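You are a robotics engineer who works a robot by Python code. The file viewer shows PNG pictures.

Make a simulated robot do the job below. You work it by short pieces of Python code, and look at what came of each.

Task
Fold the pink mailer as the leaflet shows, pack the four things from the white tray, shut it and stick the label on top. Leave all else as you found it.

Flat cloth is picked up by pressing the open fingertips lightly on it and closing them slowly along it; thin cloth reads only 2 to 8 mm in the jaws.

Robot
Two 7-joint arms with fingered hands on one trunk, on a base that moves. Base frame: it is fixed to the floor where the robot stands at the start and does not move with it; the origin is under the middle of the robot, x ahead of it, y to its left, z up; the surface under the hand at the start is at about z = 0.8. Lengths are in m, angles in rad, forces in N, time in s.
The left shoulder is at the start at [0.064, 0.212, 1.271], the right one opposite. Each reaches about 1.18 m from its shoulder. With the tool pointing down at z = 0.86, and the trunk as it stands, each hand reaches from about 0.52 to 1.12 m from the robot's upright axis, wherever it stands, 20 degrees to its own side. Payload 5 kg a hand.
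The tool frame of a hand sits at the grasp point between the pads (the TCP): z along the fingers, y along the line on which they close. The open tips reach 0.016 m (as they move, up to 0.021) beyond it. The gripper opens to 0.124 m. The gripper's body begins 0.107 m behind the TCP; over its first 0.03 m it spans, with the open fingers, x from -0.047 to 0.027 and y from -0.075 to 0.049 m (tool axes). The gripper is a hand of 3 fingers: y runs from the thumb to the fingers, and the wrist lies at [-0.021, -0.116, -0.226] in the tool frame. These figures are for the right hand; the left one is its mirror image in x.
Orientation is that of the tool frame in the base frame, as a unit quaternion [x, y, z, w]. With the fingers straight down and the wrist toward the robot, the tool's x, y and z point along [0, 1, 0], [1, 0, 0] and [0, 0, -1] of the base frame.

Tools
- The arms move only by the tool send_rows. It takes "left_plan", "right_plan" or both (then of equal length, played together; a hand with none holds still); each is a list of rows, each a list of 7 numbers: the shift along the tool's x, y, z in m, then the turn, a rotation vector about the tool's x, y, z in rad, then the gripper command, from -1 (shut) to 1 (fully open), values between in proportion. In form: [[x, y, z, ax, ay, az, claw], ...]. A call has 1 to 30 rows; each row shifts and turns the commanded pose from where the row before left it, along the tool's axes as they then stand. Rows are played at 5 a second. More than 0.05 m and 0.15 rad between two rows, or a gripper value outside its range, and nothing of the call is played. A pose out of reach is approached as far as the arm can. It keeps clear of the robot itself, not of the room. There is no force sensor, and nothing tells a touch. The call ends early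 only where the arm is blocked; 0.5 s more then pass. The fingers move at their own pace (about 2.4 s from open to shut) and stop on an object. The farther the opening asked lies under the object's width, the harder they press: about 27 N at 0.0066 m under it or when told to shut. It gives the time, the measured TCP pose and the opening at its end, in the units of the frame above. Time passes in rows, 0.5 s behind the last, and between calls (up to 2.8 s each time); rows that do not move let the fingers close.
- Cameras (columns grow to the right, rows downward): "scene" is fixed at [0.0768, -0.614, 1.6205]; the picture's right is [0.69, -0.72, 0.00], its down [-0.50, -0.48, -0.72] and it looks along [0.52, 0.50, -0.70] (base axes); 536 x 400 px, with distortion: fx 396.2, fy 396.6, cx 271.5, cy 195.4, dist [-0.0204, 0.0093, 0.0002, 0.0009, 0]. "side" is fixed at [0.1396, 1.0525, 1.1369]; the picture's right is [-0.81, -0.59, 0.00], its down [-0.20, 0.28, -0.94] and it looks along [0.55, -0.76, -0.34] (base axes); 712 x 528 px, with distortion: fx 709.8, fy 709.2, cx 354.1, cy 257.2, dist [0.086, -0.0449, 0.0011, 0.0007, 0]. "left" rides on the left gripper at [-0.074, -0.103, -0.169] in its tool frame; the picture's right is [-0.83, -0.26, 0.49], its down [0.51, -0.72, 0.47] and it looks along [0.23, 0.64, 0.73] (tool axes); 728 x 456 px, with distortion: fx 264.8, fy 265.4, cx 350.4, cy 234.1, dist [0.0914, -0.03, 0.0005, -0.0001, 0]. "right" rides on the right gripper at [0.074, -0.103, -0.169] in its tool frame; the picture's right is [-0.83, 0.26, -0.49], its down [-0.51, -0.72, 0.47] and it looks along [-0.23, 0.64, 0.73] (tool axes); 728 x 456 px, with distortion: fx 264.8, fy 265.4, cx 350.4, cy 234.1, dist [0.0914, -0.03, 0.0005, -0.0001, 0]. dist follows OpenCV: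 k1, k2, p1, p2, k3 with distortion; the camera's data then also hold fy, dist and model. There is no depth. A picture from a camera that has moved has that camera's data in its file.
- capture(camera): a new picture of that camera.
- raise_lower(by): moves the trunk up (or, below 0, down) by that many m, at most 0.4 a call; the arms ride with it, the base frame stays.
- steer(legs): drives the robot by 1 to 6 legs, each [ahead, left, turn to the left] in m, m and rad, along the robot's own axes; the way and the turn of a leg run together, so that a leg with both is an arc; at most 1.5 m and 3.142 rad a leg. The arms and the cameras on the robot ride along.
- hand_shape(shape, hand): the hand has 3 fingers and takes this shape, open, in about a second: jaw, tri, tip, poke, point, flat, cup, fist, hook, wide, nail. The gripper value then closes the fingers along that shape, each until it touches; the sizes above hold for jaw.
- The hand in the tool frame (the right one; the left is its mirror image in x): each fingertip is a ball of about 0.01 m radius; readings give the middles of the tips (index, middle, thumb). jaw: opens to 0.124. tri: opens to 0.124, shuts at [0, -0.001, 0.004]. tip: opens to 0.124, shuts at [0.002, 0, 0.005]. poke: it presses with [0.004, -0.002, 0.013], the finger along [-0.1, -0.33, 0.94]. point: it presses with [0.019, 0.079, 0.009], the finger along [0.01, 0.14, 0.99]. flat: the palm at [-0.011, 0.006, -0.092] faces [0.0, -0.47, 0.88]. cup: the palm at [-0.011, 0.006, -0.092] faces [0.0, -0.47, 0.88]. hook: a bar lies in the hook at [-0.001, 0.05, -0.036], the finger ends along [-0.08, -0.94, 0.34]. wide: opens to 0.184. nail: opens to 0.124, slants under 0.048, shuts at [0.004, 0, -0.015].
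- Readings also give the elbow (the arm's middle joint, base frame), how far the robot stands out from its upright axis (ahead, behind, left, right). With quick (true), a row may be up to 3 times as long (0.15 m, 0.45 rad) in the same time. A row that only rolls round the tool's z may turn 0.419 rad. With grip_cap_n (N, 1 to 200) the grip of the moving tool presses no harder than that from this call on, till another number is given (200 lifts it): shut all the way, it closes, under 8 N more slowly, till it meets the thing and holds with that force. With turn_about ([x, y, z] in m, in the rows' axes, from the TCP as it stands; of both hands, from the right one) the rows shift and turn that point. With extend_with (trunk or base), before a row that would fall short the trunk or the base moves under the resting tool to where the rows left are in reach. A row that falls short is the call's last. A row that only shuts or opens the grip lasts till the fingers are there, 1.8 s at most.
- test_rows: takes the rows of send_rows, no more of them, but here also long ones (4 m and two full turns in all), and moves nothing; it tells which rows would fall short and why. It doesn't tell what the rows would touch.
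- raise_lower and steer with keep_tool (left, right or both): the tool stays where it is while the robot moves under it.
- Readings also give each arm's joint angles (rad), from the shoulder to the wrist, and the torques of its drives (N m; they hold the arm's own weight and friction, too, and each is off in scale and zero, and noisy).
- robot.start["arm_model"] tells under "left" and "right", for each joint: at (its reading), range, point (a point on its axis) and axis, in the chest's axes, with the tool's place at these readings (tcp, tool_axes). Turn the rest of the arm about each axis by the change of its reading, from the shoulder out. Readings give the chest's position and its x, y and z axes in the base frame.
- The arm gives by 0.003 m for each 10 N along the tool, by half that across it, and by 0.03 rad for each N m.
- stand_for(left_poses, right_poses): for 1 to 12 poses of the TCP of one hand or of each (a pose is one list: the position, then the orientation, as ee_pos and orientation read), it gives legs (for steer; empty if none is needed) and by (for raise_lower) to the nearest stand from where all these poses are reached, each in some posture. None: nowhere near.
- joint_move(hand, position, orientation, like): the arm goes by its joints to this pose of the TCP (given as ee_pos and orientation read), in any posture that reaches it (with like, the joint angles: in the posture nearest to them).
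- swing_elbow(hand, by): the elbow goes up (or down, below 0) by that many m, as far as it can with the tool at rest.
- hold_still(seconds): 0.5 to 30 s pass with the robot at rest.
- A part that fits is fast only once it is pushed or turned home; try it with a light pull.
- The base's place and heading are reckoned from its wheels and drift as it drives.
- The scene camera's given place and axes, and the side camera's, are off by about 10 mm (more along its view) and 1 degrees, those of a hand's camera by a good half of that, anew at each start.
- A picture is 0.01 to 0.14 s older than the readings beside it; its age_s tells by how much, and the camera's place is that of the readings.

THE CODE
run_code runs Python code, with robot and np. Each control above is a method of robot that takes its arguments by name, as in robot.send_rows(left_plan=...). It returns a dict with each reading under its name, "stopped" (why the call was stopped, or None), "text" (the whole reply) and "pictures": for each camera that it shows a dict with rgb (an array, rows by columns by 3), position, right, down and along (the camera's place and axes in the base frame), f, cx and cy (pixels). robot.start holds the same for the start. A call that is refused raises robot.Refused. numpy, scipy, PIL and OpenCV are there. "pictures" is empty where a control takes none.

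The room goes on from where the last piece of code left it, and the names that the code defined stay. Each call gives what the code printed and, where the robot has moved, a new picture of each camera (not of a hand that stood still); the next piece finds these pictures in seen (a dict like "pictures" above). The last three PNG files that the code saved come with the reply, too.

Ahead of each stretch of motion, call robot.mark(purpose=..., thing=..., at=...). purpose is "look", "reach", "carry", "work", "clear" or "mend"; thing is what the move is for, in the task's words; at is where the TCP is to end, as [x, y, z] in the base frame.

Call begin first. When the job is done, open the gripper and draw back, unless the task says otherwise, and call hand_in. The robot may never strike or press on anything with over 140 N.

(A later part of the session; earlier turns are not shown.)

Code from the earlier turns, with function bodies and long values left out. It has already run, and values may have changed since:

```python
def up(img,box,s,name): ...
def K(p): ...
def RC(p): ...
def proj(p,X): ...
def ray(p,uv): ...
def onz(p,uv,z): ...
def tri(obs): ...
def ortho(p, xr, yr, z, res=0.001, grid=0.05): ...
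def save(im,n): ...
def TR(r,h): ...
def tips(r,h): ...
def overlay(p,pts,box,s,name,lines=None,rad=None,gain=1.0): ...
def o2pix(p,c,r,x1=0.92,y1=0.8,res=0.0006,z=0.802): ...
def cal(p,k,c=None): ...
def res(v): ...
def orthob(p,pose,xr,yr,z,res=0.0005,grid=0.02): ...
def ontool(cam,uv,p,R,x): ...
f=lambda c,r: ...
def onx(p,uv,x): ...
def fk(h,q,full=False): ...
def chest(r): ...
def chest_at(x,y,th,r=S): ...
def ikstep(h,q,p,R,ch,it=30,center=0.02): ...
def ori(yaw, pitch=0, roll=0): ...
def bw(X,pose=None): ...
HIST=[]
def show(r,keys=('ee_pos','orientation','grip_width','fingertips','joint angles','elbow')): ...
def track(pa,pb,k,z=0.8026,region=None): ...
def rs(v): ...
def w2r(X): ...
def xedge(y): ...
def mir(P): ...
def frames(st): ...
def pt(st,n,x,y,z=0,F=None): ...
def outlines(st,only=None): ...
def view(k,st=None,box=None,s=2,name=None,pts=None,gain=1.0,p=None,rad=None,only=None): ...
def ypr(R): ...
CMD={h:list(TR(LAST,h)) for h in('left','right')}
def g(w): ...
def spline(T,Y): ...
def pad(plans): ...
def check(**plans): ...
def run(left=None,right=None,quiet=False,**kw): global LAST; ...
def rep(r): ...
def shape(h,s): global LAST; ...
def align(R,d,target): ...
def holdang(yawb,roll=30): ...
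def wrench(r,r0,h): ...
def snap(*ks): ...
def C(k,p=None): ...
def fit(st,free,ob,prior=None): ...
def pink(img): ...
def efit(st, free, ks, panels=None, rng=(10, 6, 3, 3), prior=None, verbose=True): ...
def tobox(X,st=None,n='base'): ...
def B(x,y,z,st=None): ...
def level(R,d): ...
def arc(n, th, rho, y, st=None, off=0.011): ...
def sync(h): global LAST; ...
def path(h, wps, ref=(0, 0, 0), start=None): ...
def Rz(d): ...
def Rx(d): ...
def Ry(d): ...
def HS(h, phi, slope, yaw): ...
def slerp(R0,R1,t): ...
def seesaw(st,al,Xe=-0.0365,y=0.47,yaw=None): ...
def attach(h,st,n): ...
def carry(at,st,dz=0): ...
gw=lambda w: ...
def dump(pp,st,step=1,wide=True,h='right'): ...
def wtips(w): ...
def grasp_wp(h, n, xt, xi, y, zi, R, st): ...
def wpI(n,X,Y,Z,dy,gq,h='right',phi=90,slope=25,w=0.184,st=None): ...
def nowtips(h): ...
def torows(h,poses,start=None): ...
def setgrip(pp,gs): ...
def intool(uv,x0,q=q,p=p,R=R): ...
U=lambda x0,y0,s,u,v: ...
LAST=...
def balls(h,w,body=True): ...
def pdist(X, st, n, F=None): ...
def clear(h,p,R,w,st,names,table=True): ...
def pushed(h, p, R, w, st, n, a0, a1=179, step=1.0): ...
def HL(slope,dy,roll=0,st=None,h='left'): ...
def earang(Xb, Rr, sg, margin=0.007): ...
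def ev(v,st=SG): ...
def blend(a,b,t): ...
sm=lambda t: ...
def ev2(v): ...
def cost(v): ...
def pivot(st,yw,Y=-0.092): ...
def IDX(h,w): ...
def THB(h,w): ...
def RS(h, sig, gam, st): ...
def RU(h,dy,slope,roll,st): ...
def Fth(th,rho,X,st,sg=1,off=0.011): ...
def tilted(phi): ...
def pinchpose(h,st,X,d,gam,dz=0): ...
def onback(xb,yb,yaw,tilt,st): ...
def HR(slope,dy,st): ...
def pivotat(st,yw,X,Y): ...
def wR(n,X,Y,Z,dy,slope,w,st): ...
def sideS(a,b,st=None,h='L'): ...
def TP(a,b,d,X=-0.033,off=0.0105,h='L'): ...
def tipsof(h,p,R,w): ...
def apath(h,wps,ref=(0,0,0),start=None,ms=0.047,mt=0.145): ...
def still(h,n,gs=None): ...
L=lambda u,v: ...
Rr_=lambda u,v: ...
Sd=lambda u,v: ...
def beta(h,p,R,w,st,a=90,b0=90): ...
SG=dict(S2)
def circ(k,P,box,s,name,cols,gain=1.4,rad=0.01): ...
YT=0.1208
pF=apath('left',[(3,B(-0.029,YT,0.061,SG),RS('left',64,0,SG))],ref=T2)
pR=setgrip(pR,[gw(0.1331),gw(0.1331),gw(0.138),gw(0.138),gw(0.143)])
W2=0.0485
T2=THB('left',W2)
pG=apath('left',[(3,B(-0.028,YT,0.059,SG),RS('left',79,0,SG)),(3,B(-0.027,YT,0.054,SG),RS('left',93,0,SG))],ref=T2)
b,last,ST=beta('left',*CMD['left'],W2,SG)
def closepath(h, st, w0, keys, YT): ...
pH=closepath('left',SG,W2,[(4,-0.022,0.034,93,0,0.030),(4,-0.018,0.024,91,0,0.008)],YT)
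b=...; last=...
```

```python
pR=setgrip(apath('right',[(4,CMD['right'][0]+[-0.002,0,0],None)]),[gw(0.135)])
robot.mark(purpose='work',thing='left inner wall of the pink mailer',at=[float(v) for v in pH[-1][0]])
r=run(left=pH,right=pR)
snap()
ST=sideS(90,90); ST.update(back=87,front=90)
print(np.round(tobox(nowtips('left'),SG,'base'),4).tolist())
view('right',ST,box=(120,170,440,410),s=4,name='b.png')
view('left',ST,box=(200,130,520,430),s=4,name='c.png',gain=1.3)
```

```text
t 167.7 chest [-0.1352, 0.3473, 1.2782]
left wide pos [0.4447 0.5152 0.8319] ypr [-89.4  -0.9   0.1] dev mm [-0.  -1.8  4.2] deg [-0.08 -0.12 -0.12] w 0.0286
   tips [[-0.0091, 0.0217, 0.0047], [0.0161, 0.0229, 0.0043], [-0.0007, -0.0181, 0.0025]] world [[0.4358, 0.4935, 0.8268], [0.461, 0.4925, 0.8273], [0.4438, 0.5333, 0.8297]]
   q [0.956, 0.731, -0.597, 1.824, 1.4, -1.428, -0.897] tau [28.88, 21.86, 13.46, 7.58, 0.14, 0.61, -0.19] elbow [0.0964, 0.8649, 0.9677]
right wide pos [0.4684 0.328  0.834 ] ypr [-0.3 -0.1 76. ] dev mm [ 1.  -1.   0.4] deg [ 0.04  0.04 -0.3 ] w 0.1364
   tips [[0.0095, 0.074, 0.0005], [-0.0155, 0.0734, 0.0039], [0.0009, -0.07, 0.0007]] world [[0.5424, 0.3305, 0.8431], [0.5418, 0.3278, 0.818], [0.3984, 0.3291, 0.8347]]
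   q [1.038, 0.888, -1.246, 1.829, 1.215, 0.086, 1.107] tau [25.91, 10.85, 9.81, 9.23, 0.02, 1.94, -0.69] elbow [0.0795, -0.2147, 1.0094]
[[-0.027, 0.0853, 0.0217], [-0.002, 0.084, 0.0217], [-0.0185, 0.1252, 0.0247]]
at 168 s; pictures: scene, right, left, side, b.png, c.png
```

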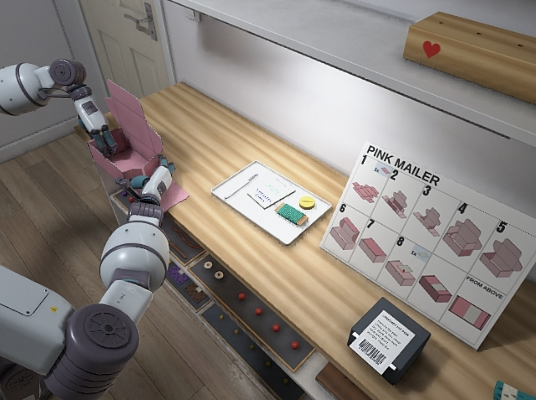

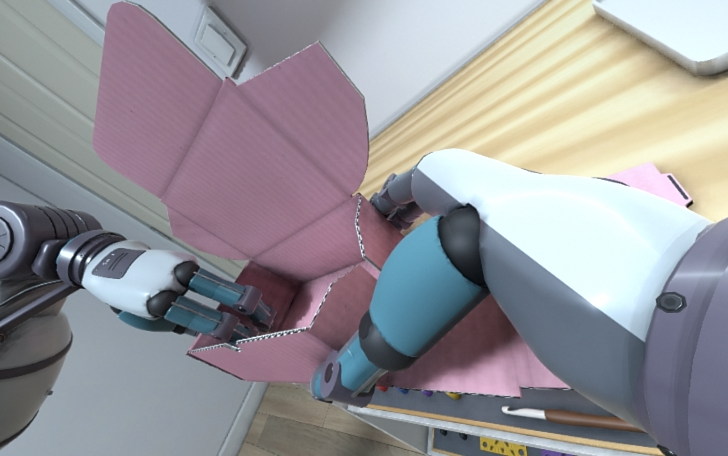

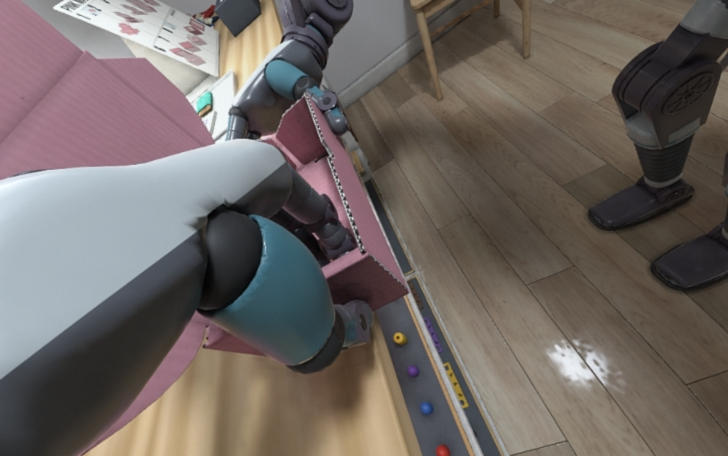

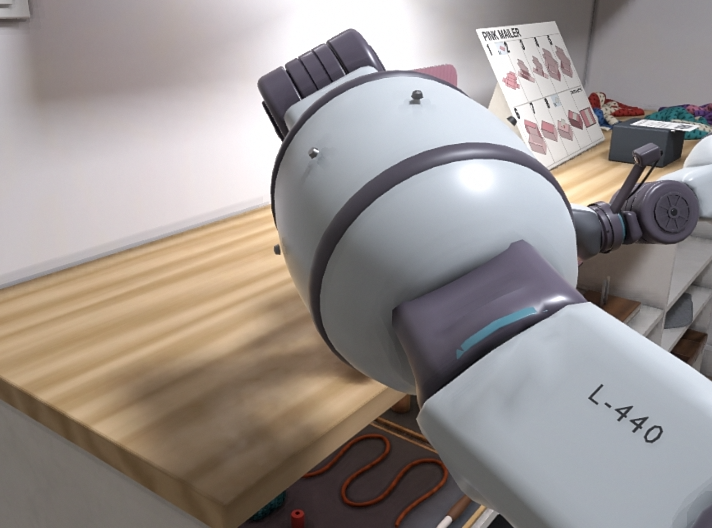

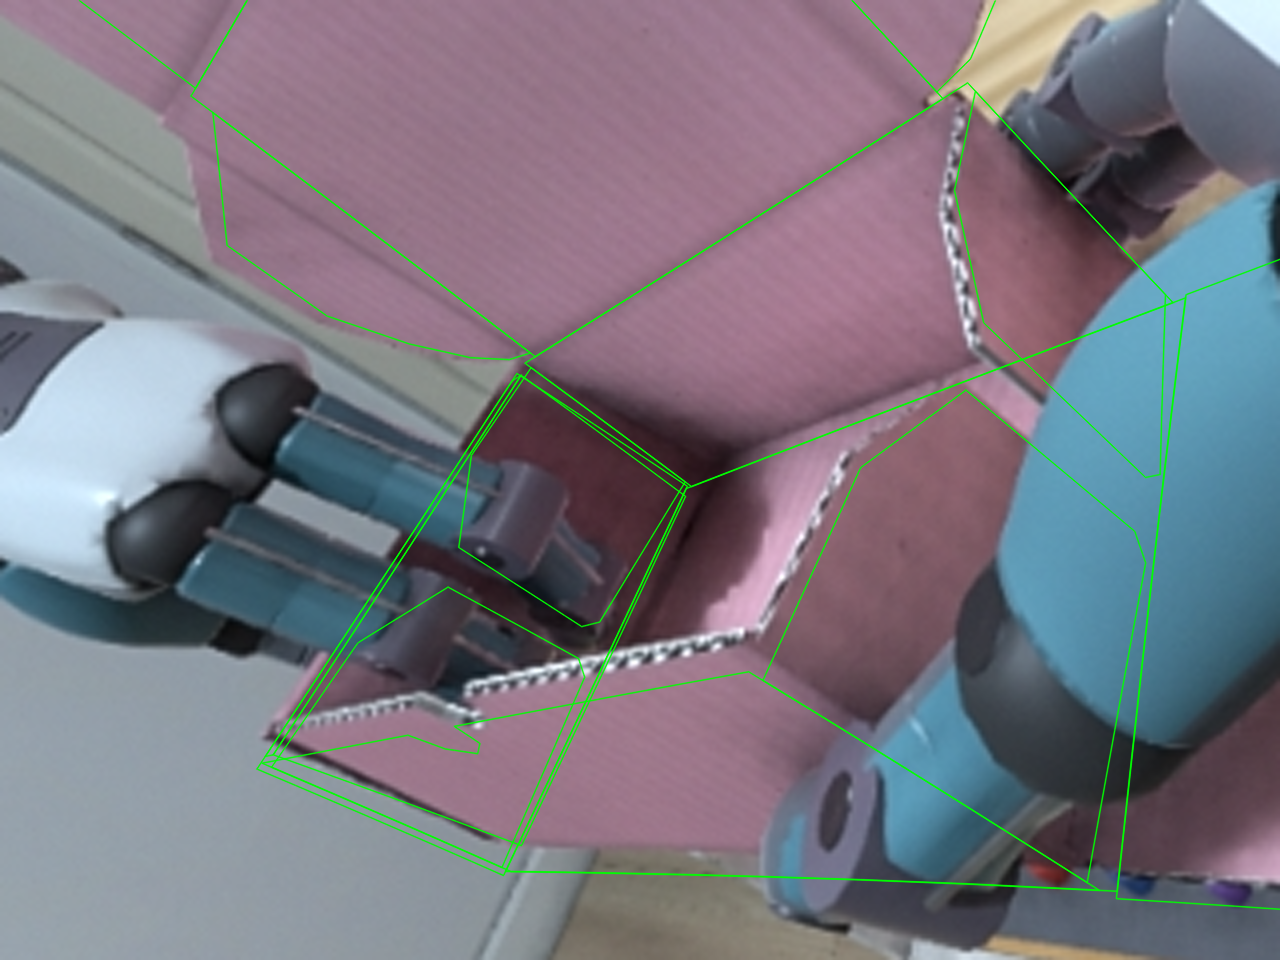

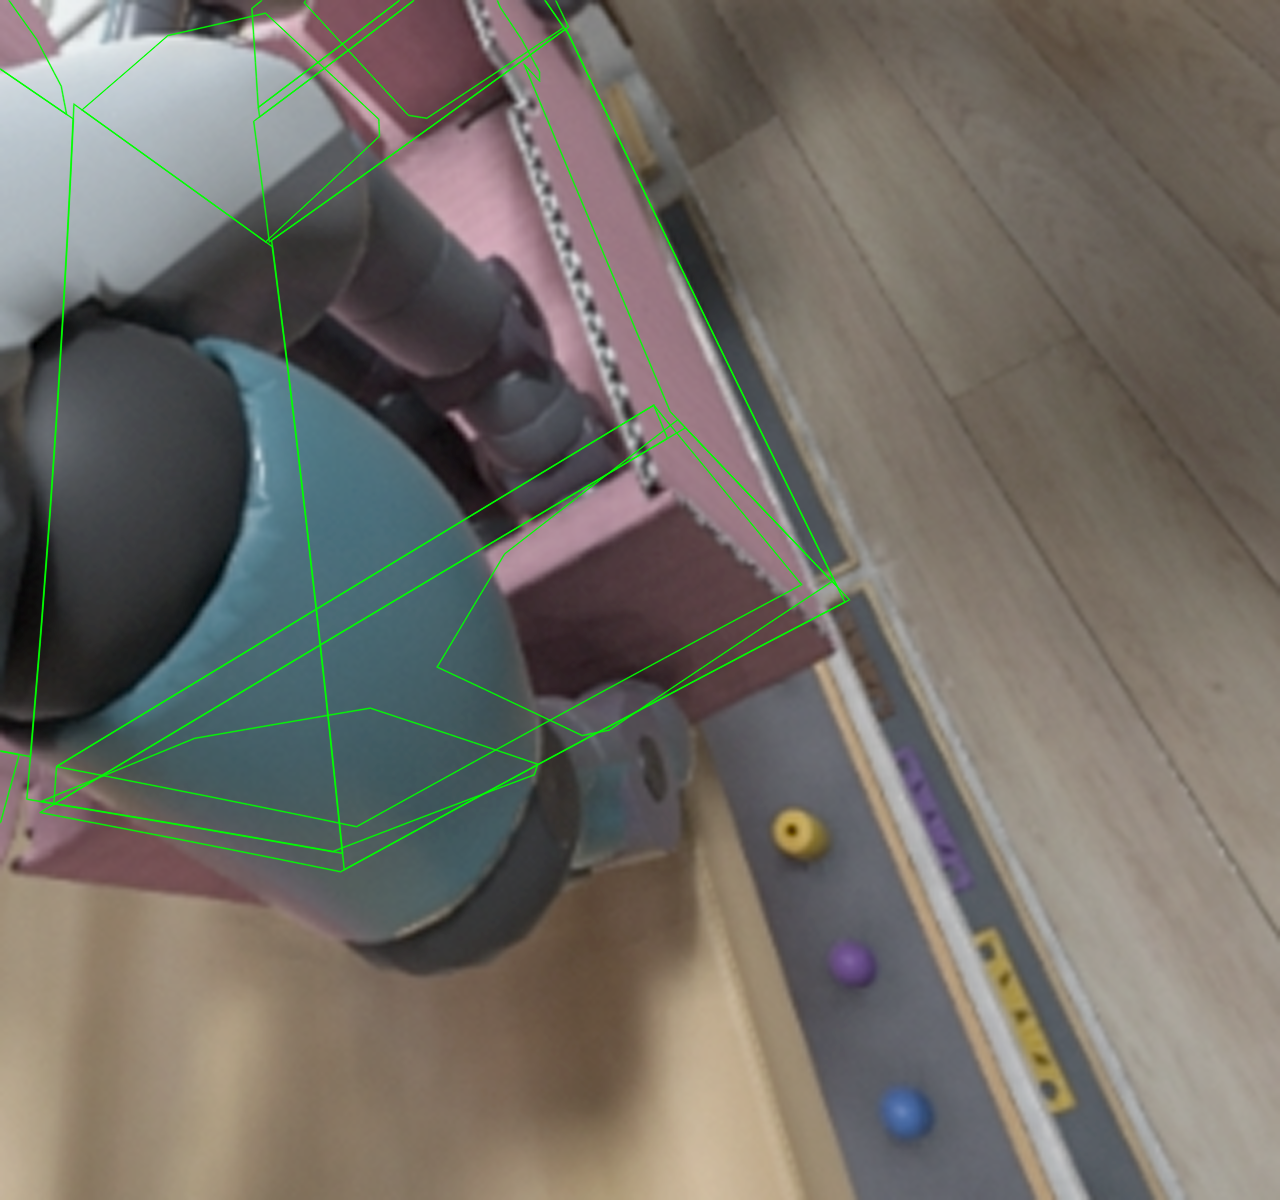

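```python
snap()
view('right',None,box=(170,235,330,375),s=8,name='a.png',gain=1.7)
view('left',None,box=(290,200,430,350),s=7,name='b.png',gain=1.4)
view('scene',None,box=(70,110,180,210),s=9,name='c.png',gain=1.4)
p,R=TR(LAST,'left'); print(np.round((nowtips('left')-p)@R,4))
```

```text
[[-0.0089  0.0193  0.0086]
 [ 0.0161  0.0205  0.0086]
 [-0.0005 -0.0207  0.0062]]
at 168 s; pictures: scene, side, a.png, b.png, c.png
```

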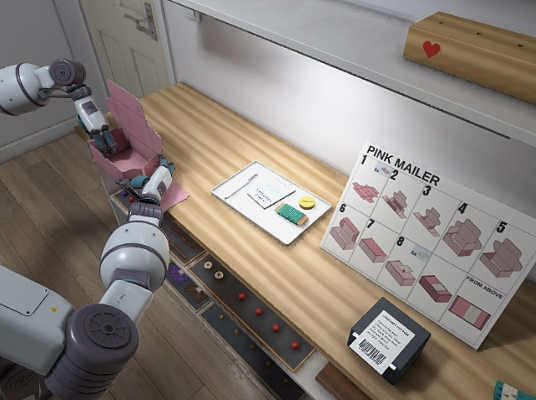

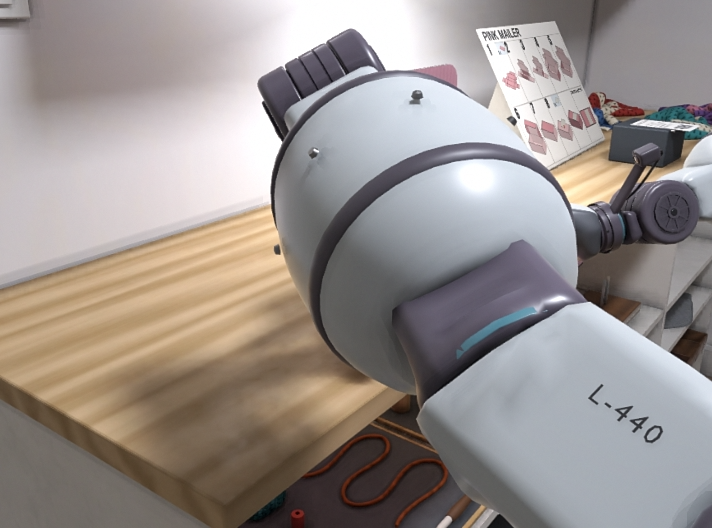

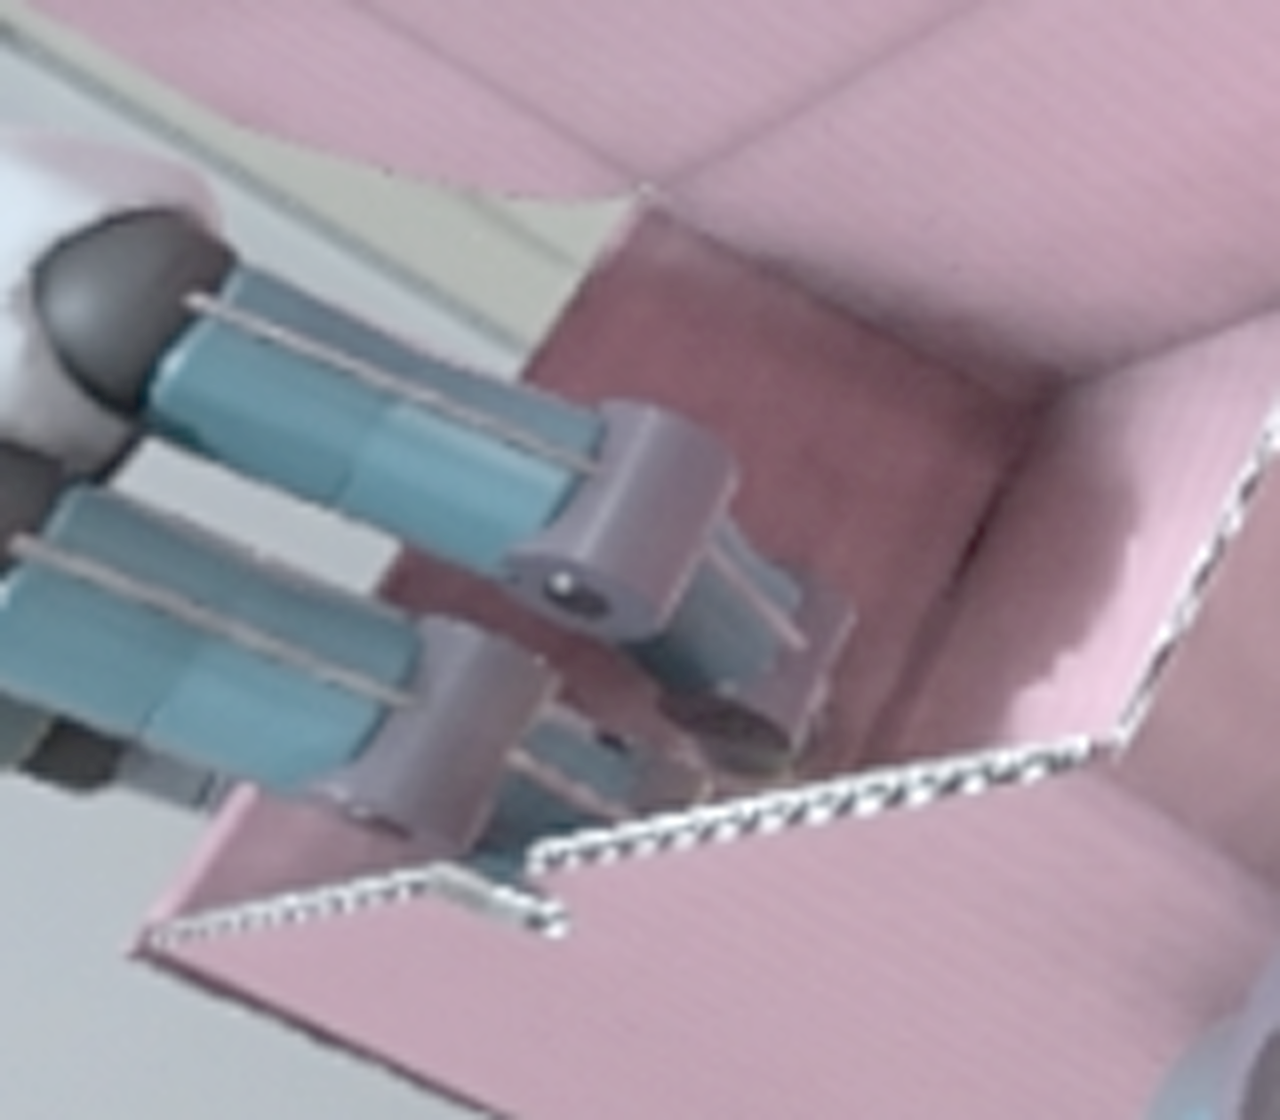

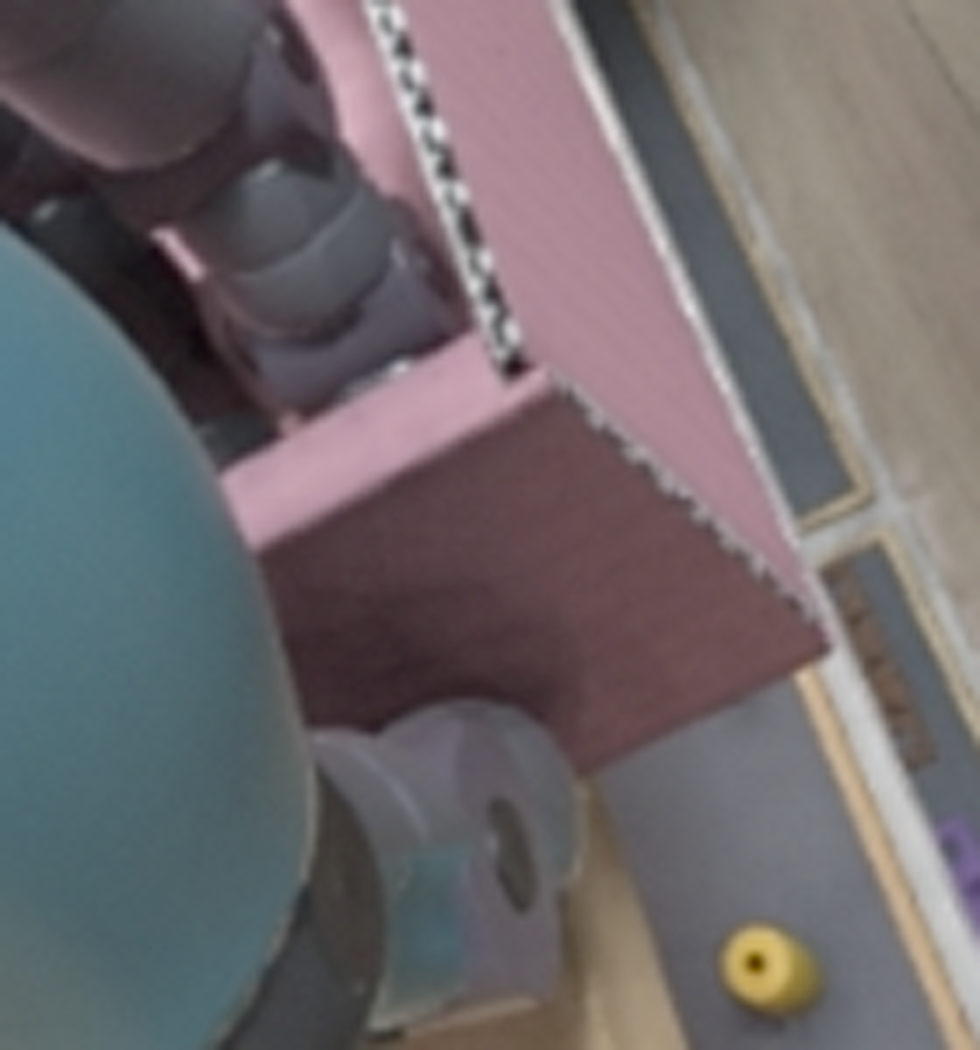

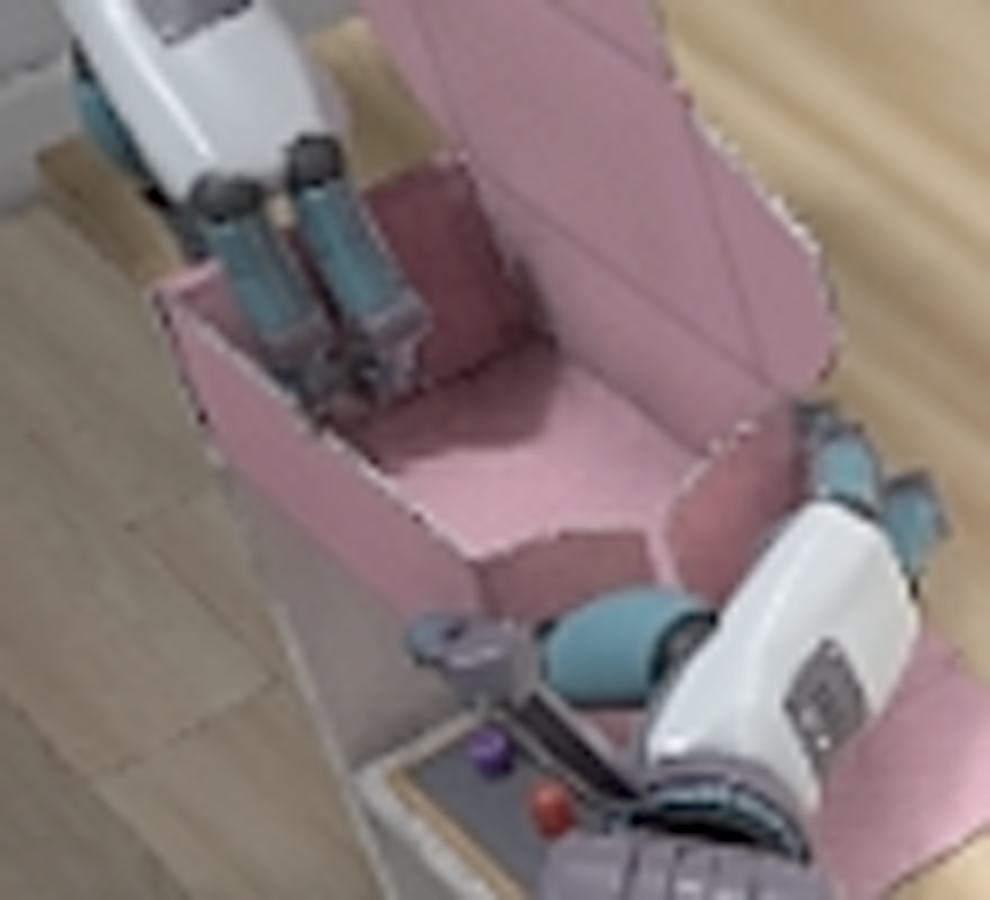

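```python
pI=apath('left',[(3,CMD['left'][0]+[0,0.002,0.0055],None),(6,None,None)])
pI=setgrip(pI,[-1.0])
robot.mark(purpose='work',thing='left inner wall of the pink mailer',at=[float(v) for v in pI[-1][0]])
r=run(left=pI)
snap()
view('right',None,box=(170,235,330,375),s=8,name='a.png',gain=1.7)
view('left',None,box=(290,200,430,350),s=7,name='b.png',gain=1.4)
p,R=TR(LAST,'left'); print(np.round((nowtips('left')-p)@R,4))
```

```text
t 169.9 chest [-0.1345, 0.3474, 1.2781]
left wide pos [0.4448 0.5189 0.8332] ypr [-89.4  -1.    0. ] dev mm [ 0.1 -0.1 -0. ] deg [ 0.03 -0.   -0.12] w 0.012
   tips [[-0.0074, 0.0121, 0.0031], [0.0149, 0.0134, 0.003], [0.0005, -0.0115, 0.002]] world [[0.4375, 0.5068, 0.8299], [0.4598, 0.5057, 0.83], [0.4452, 0.5304, 0.8314]]
   q [0.96, 0.738, -0.595, 1.826, 1.403, -1.435, -0.895] tau [30.21, 18.64, 14.42, 10.67, 1.45, 1.09, 0.03] elbow [0.1002, 0.8654, 0.9705]
right wide pos [0.4681 0.3281 0.8339] ypr [-0.  -0.  76.1] dev mm [ 0.7 -0.9  0.3] deg [ 0.11  0.   -0.12] w 0.1342
   tips [[0.0094, 0.0777, -0.0001], [-0.0159, 0.0752, 0.0027], [0.0005, -0.0776, -0.0007]] world [[0.5458, 0.3303, 0.843], [0.5433, 0.3269, 0.8178], [0.3905, 0.3275, 0.8346]]
   q [1.056, 0.892, -1.267, 1.827, 1.21, 0.096, 1.119] tau [27.76, 9.7, 10.66, 10.08, -0.16, 2.24, -0.69] elbow [0.084, -0.2171, 1.016]
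[[-0.0069  0.0119  0.003 ]
 [ 0.0151  0.0121  0.003 ]
 [ 0.0013 -0.012   0.0024]]
at 170 s; pictures: scene, left, side, a.png, b.png
```

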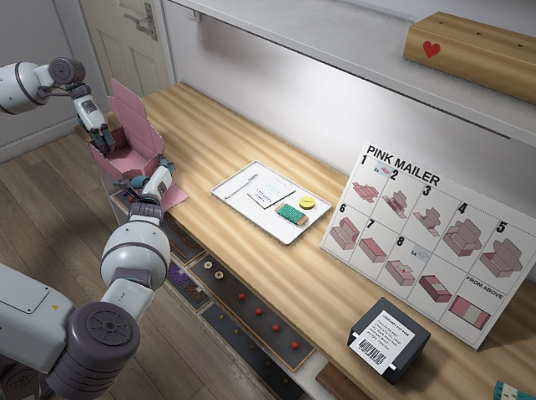

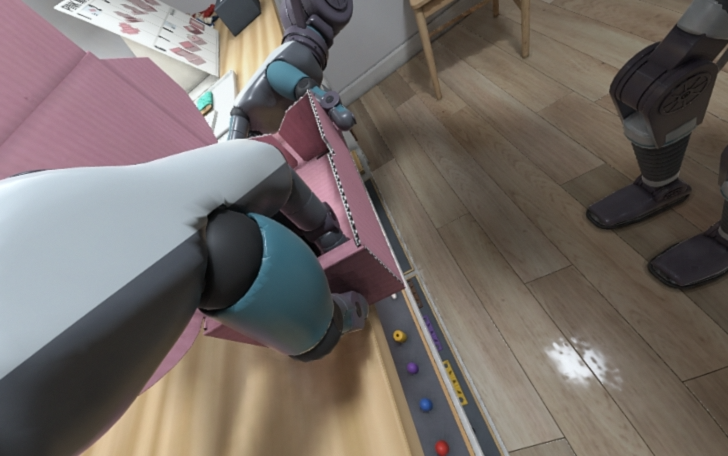

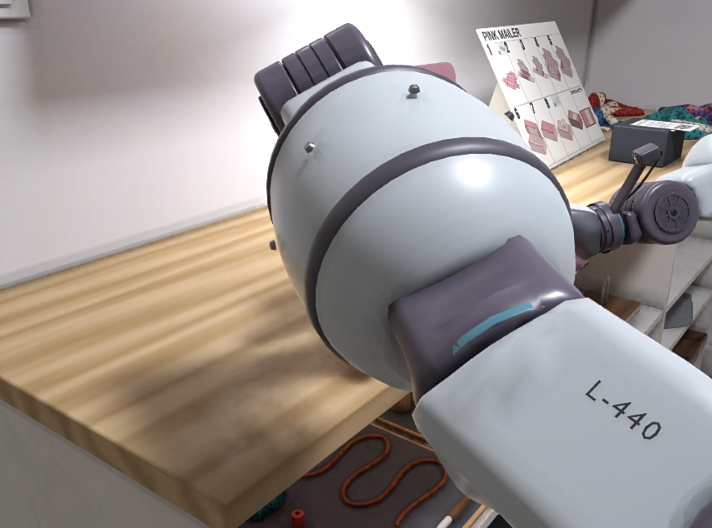

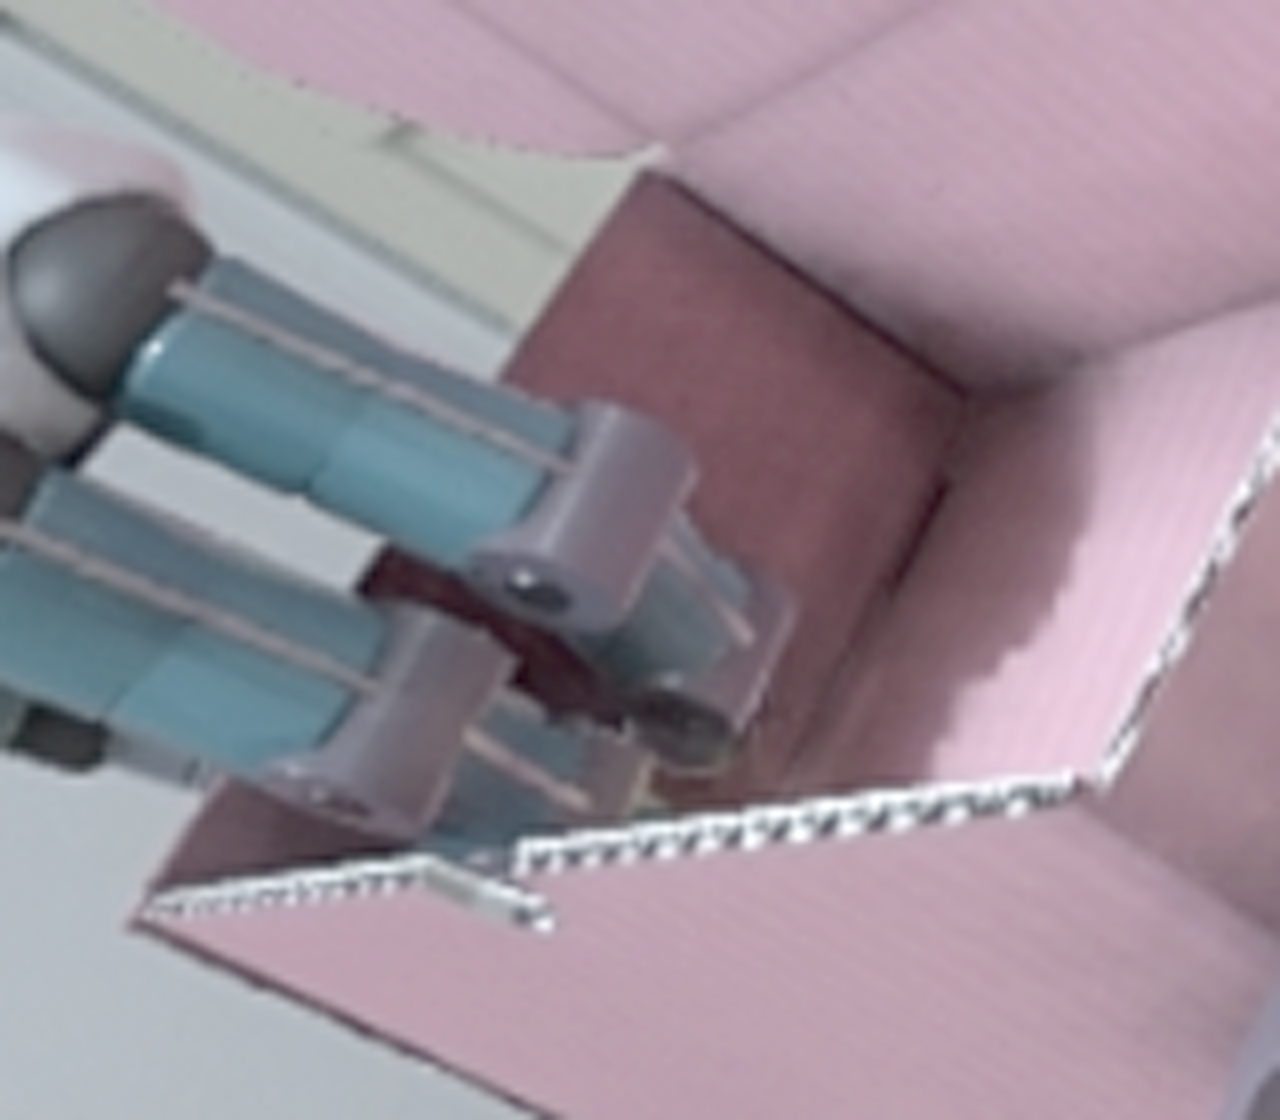

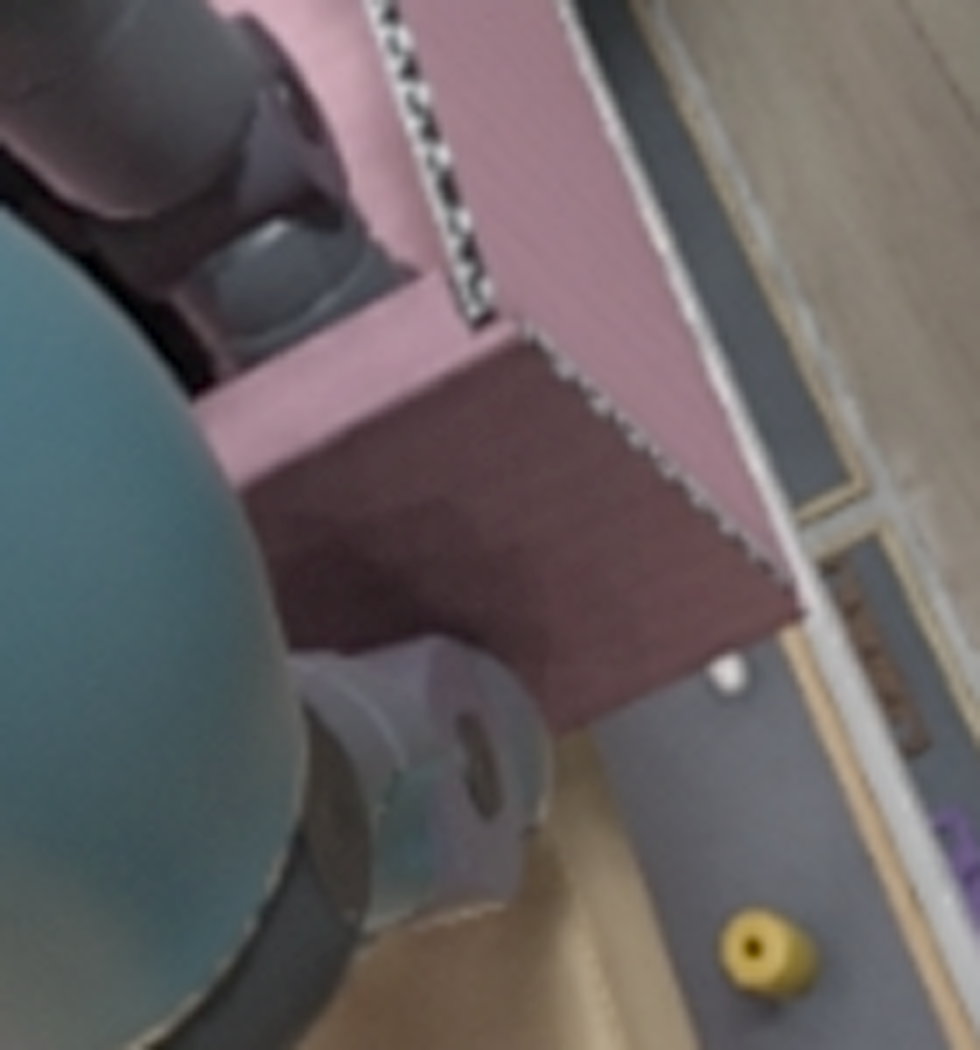

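```python
print(HIST[-1]['text']); print([k for k in HIST[-1].keys()])
for r_ in HIST[-4:]:
    print('click' in r_['text'].lower(), 'hear' in r_['text'].lower())
S0=sideS(90,90); S0.update(back=88,front=91,x=0.468,y=0.414,yaw=0)
S1=efit(S0,['x','y','yaw','back','lid','front','tilt','z','roll'],['left','right','side','scene'],panels=['base','front','back','lid','tuck','dustL','dustR','sideR','innerR'])
view('right',S1,box=(170,235,330,375),s=8,name='a.png',gain=1.7)
view('left',S1,box=(190,80,430,360),s=4,name='b.png',gain=1.4)
```

```text
time: 169.9
left_ee_pos: [0.4448, 0.5189, 0.8332]
left_orientation: [1.0, 0.005, 0.0, -0.009]
left_grip_width: 0.012
left_shape: wide
left_fingertips: [[-0.0074, 0.0121, 0.0031], [0.0149, 0.0134, 0.003], [0.0005, -0.0115, 0.002]]
left_joint angles: [0.96, 0.738, -0.595, 1.826, 1.403, -1.435, -0.895]
left_joint torques: [30.21, 18.64, 14.42, 10.67, 1.45, 1.09, 0.03]
left_elbow: [0.1002, 0.8654, 0.9705]
right_ee_pos: [0.4681, 0.3281, 0.8339]
right_orientation: [0.557, 0.557, 0.436, -0.436]
right_grip_width: 0.1342
right_shape: wide
right_fingertips: [[0.0094, 0.0777, -0.0001], [-0.0159, 0.0752, 0.0027], [0.0005, -0.0776, -0.0007]]
right_joint angles: [1.056, 0.892, -1.267, 1.827, 1.21, 0.096, 1.119]
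right_joint torques: [27.76, 9.7, 10.66, 10.08, -0.16, 2.24, -0.69]
right_elbow: [0.084, -0.2171, 1.016]
left joints allow a turn about the tool's z of: [2.618, -3.316]
trunk travel left (down, up): [-0.463, 0.101]
robot x, y, heading: [-0.1799, 0.3464, -0.005]
stands out: [0.746, 0.26, 0.616, 0.652]
chest position: [-0.1345, 0.3474, 1.2781]
chest axes: [[0.9109, -0.0033, -0.4127], [0.0036, 1.0, 0.0], [0.4126, -0.0015, 0.9109]]
['stopped', 'text', 'time', 'left_ee_pos', 'left_orientation', 'left_grip_width', 'left_shape', 'left_fingertips', 'left_joint angles', 'left_joint torques', 'left_elbow', 'right_ee_pos', 'right_orientation', 'right_grip_width', 'right_shape', 'right_fingertips', 'right_joint angles', 'right_joint torques', 'right_elbow', "left joints allow a turn about the tool's z of", 'trunk travel left (down, up)', 'robot x, y, heading', 'stands out', 'chest position', 'chest axes', 'pictures']
False False
False False
False False
False False
{'x': 0.463, 'y': 0.4121, 'yaw': -1.2841, 'back': 94.132, 'lid': -0.1852, 'front': 90.5793, 'tilt': -5.9675, 'z': 0.0074, 'roll': 0.2305} n 524 med 0.57 {'le:base': 34, 'le:front': 34, 'le:lid': 1, 'le:tuck': 6, 'le:dustL': 5, 'le:dustR': 27, 'le:sideR': 8, 'ri:base': 25, 'ri:front': 33, 'ri:back': 3, 'ri:lid': 3, 'ri:tuck': 40, 'ri:dustL': 29, 'ri:dustR': 28, 'ri:sideR': 12, 'ri:innerR': 4, 'si:tuck': 13, 'si:innerR': 5, 'sc:base': 30, 'sc:front': 42, 'sc:back': 9, 'sc:lid': 8, 'sc:tuck': 44, 'sc:dustL': 25, 'sc:dustR': 28, 'sc:sideR': 5, 'sc:innerR': 23}
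at 170 s; pictures: a.png, b.png
```

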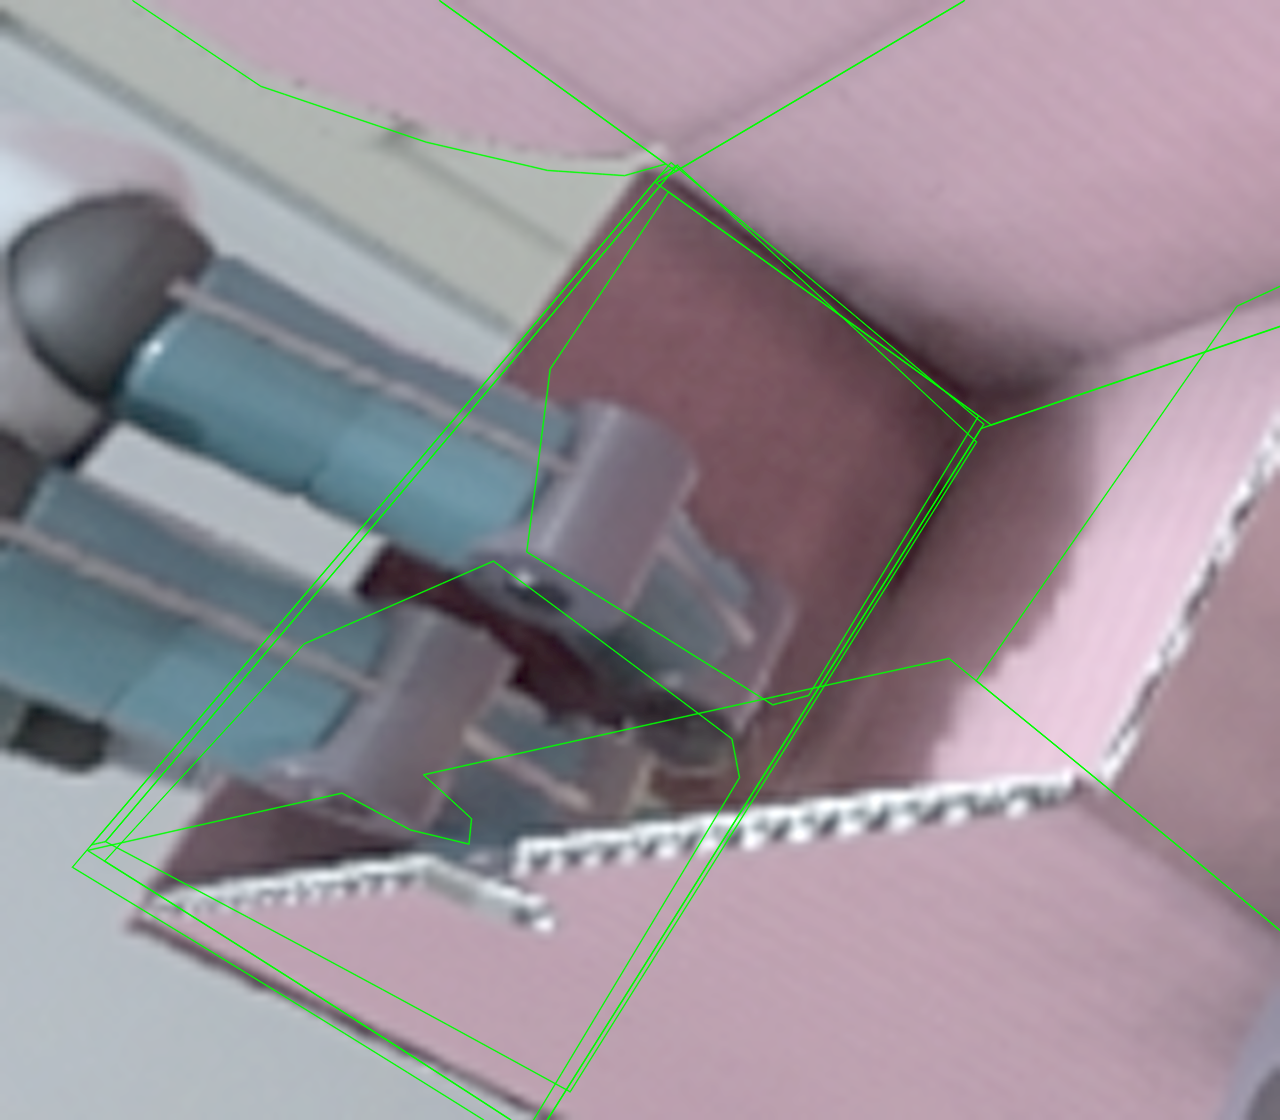

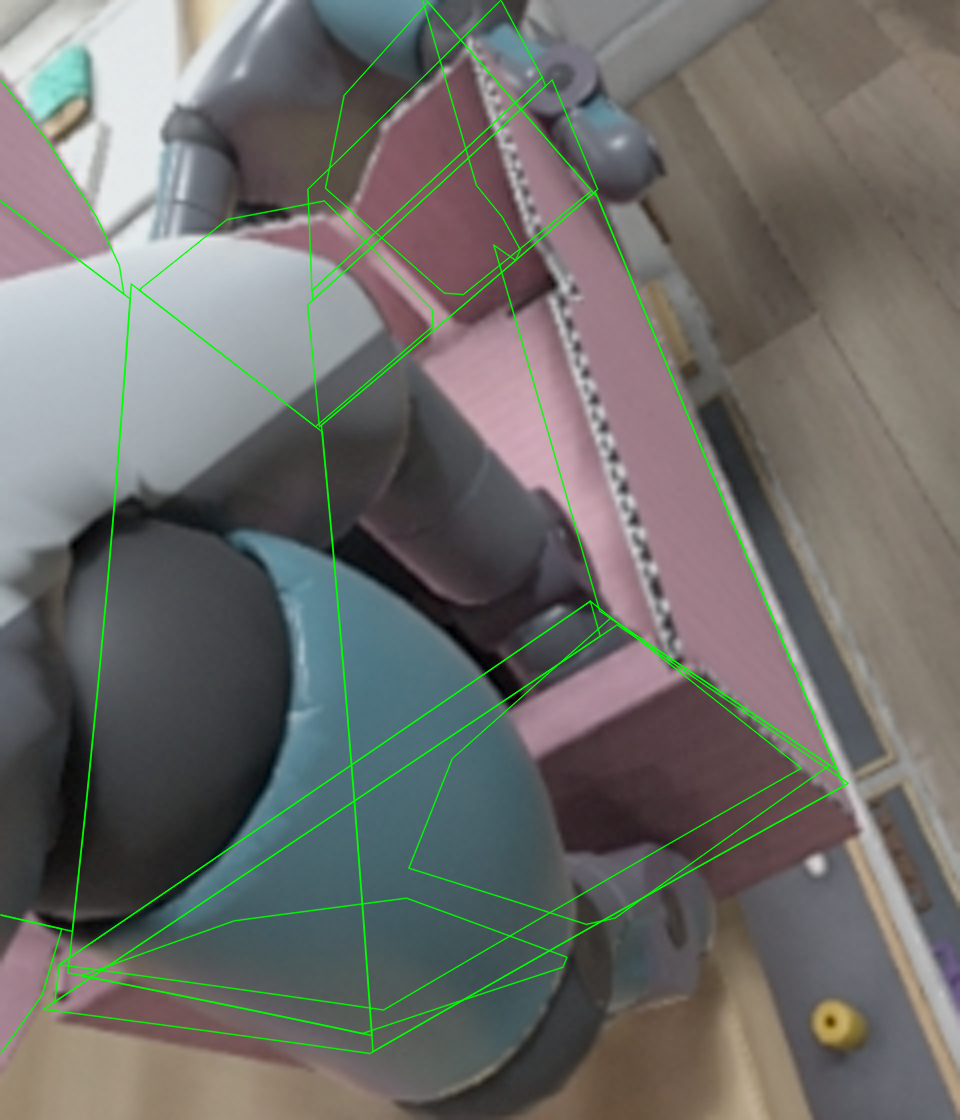

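```python
L=lambda u,v:U(190,80,4,u,v); Rr_=lambda u,v:U(170,235,8,u,v)
ob=[('left','sideL',-0.0625,0.108,L(858,830)),('left','sideL',-0.0625,0.181,L(697,672)),('left','front',-0.135,0.1045,L(680,662)),('left','front',-0.135,-0.1045,L(470,42)),('left','front',-0.135,0.011,L(553,298)),('left','sideL',0.0625,0.181,L(57,1016)),
('right','sideL',-0.0625,0.181,Rr_(132,922)),('right','front',-0.135,-0.1045,Rr_(1095,785)),('right','front',-0.135,0.011,Rr_(425,868)),('right','front',-0.135,-0.011,Rr_(520,858)),('right','back',0.135,0.1045,Rr_(660,150)),
('right','innerL',0.0557,0.2587,Rr_(968,398)),('right','innerL',0.0595,0.1875,Rr_(648,172))]
S0=sideS(90,90); S0.update(back=88,front=91,x=0.468,y=0.416,yaw=0)
S2=fit(S0,['x','y','yaw','front','back','sideL','spineL','innerL'],ob)
view('right',S2,box=(120,170,440,410),s=4,name='a.png',gain=1.4)
view('left',S2,box=(190,80,430,360),s=4,name='b.png',gain=1.4)
view('scene',S2,box=(70,70,200,220),s=6,name='c.png',gain=1.2)
```

```text
{'x': 0.4684, 'y': 0.4157, 'yaw': -0.997, 'front': 90.2359, 'back': 85.5766, 'sideL': 90.6585, 'spineL': 49.229, 'innerL': 127.8549} res [0.1, 0.1, -2.4, -0.7, -2.2, 0.0, -2.4, -0.5, -1.5, -0.4, 0.1, 1.2, 2.6, 2.1, -5.1, -0.2, 0.7, 1.5, -0.6, 1.0, 2.1, 1.0, 0.4, 2.0, -1.0, 0.4]
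at 170 s; pictures: a.png, b.png, c.png
```

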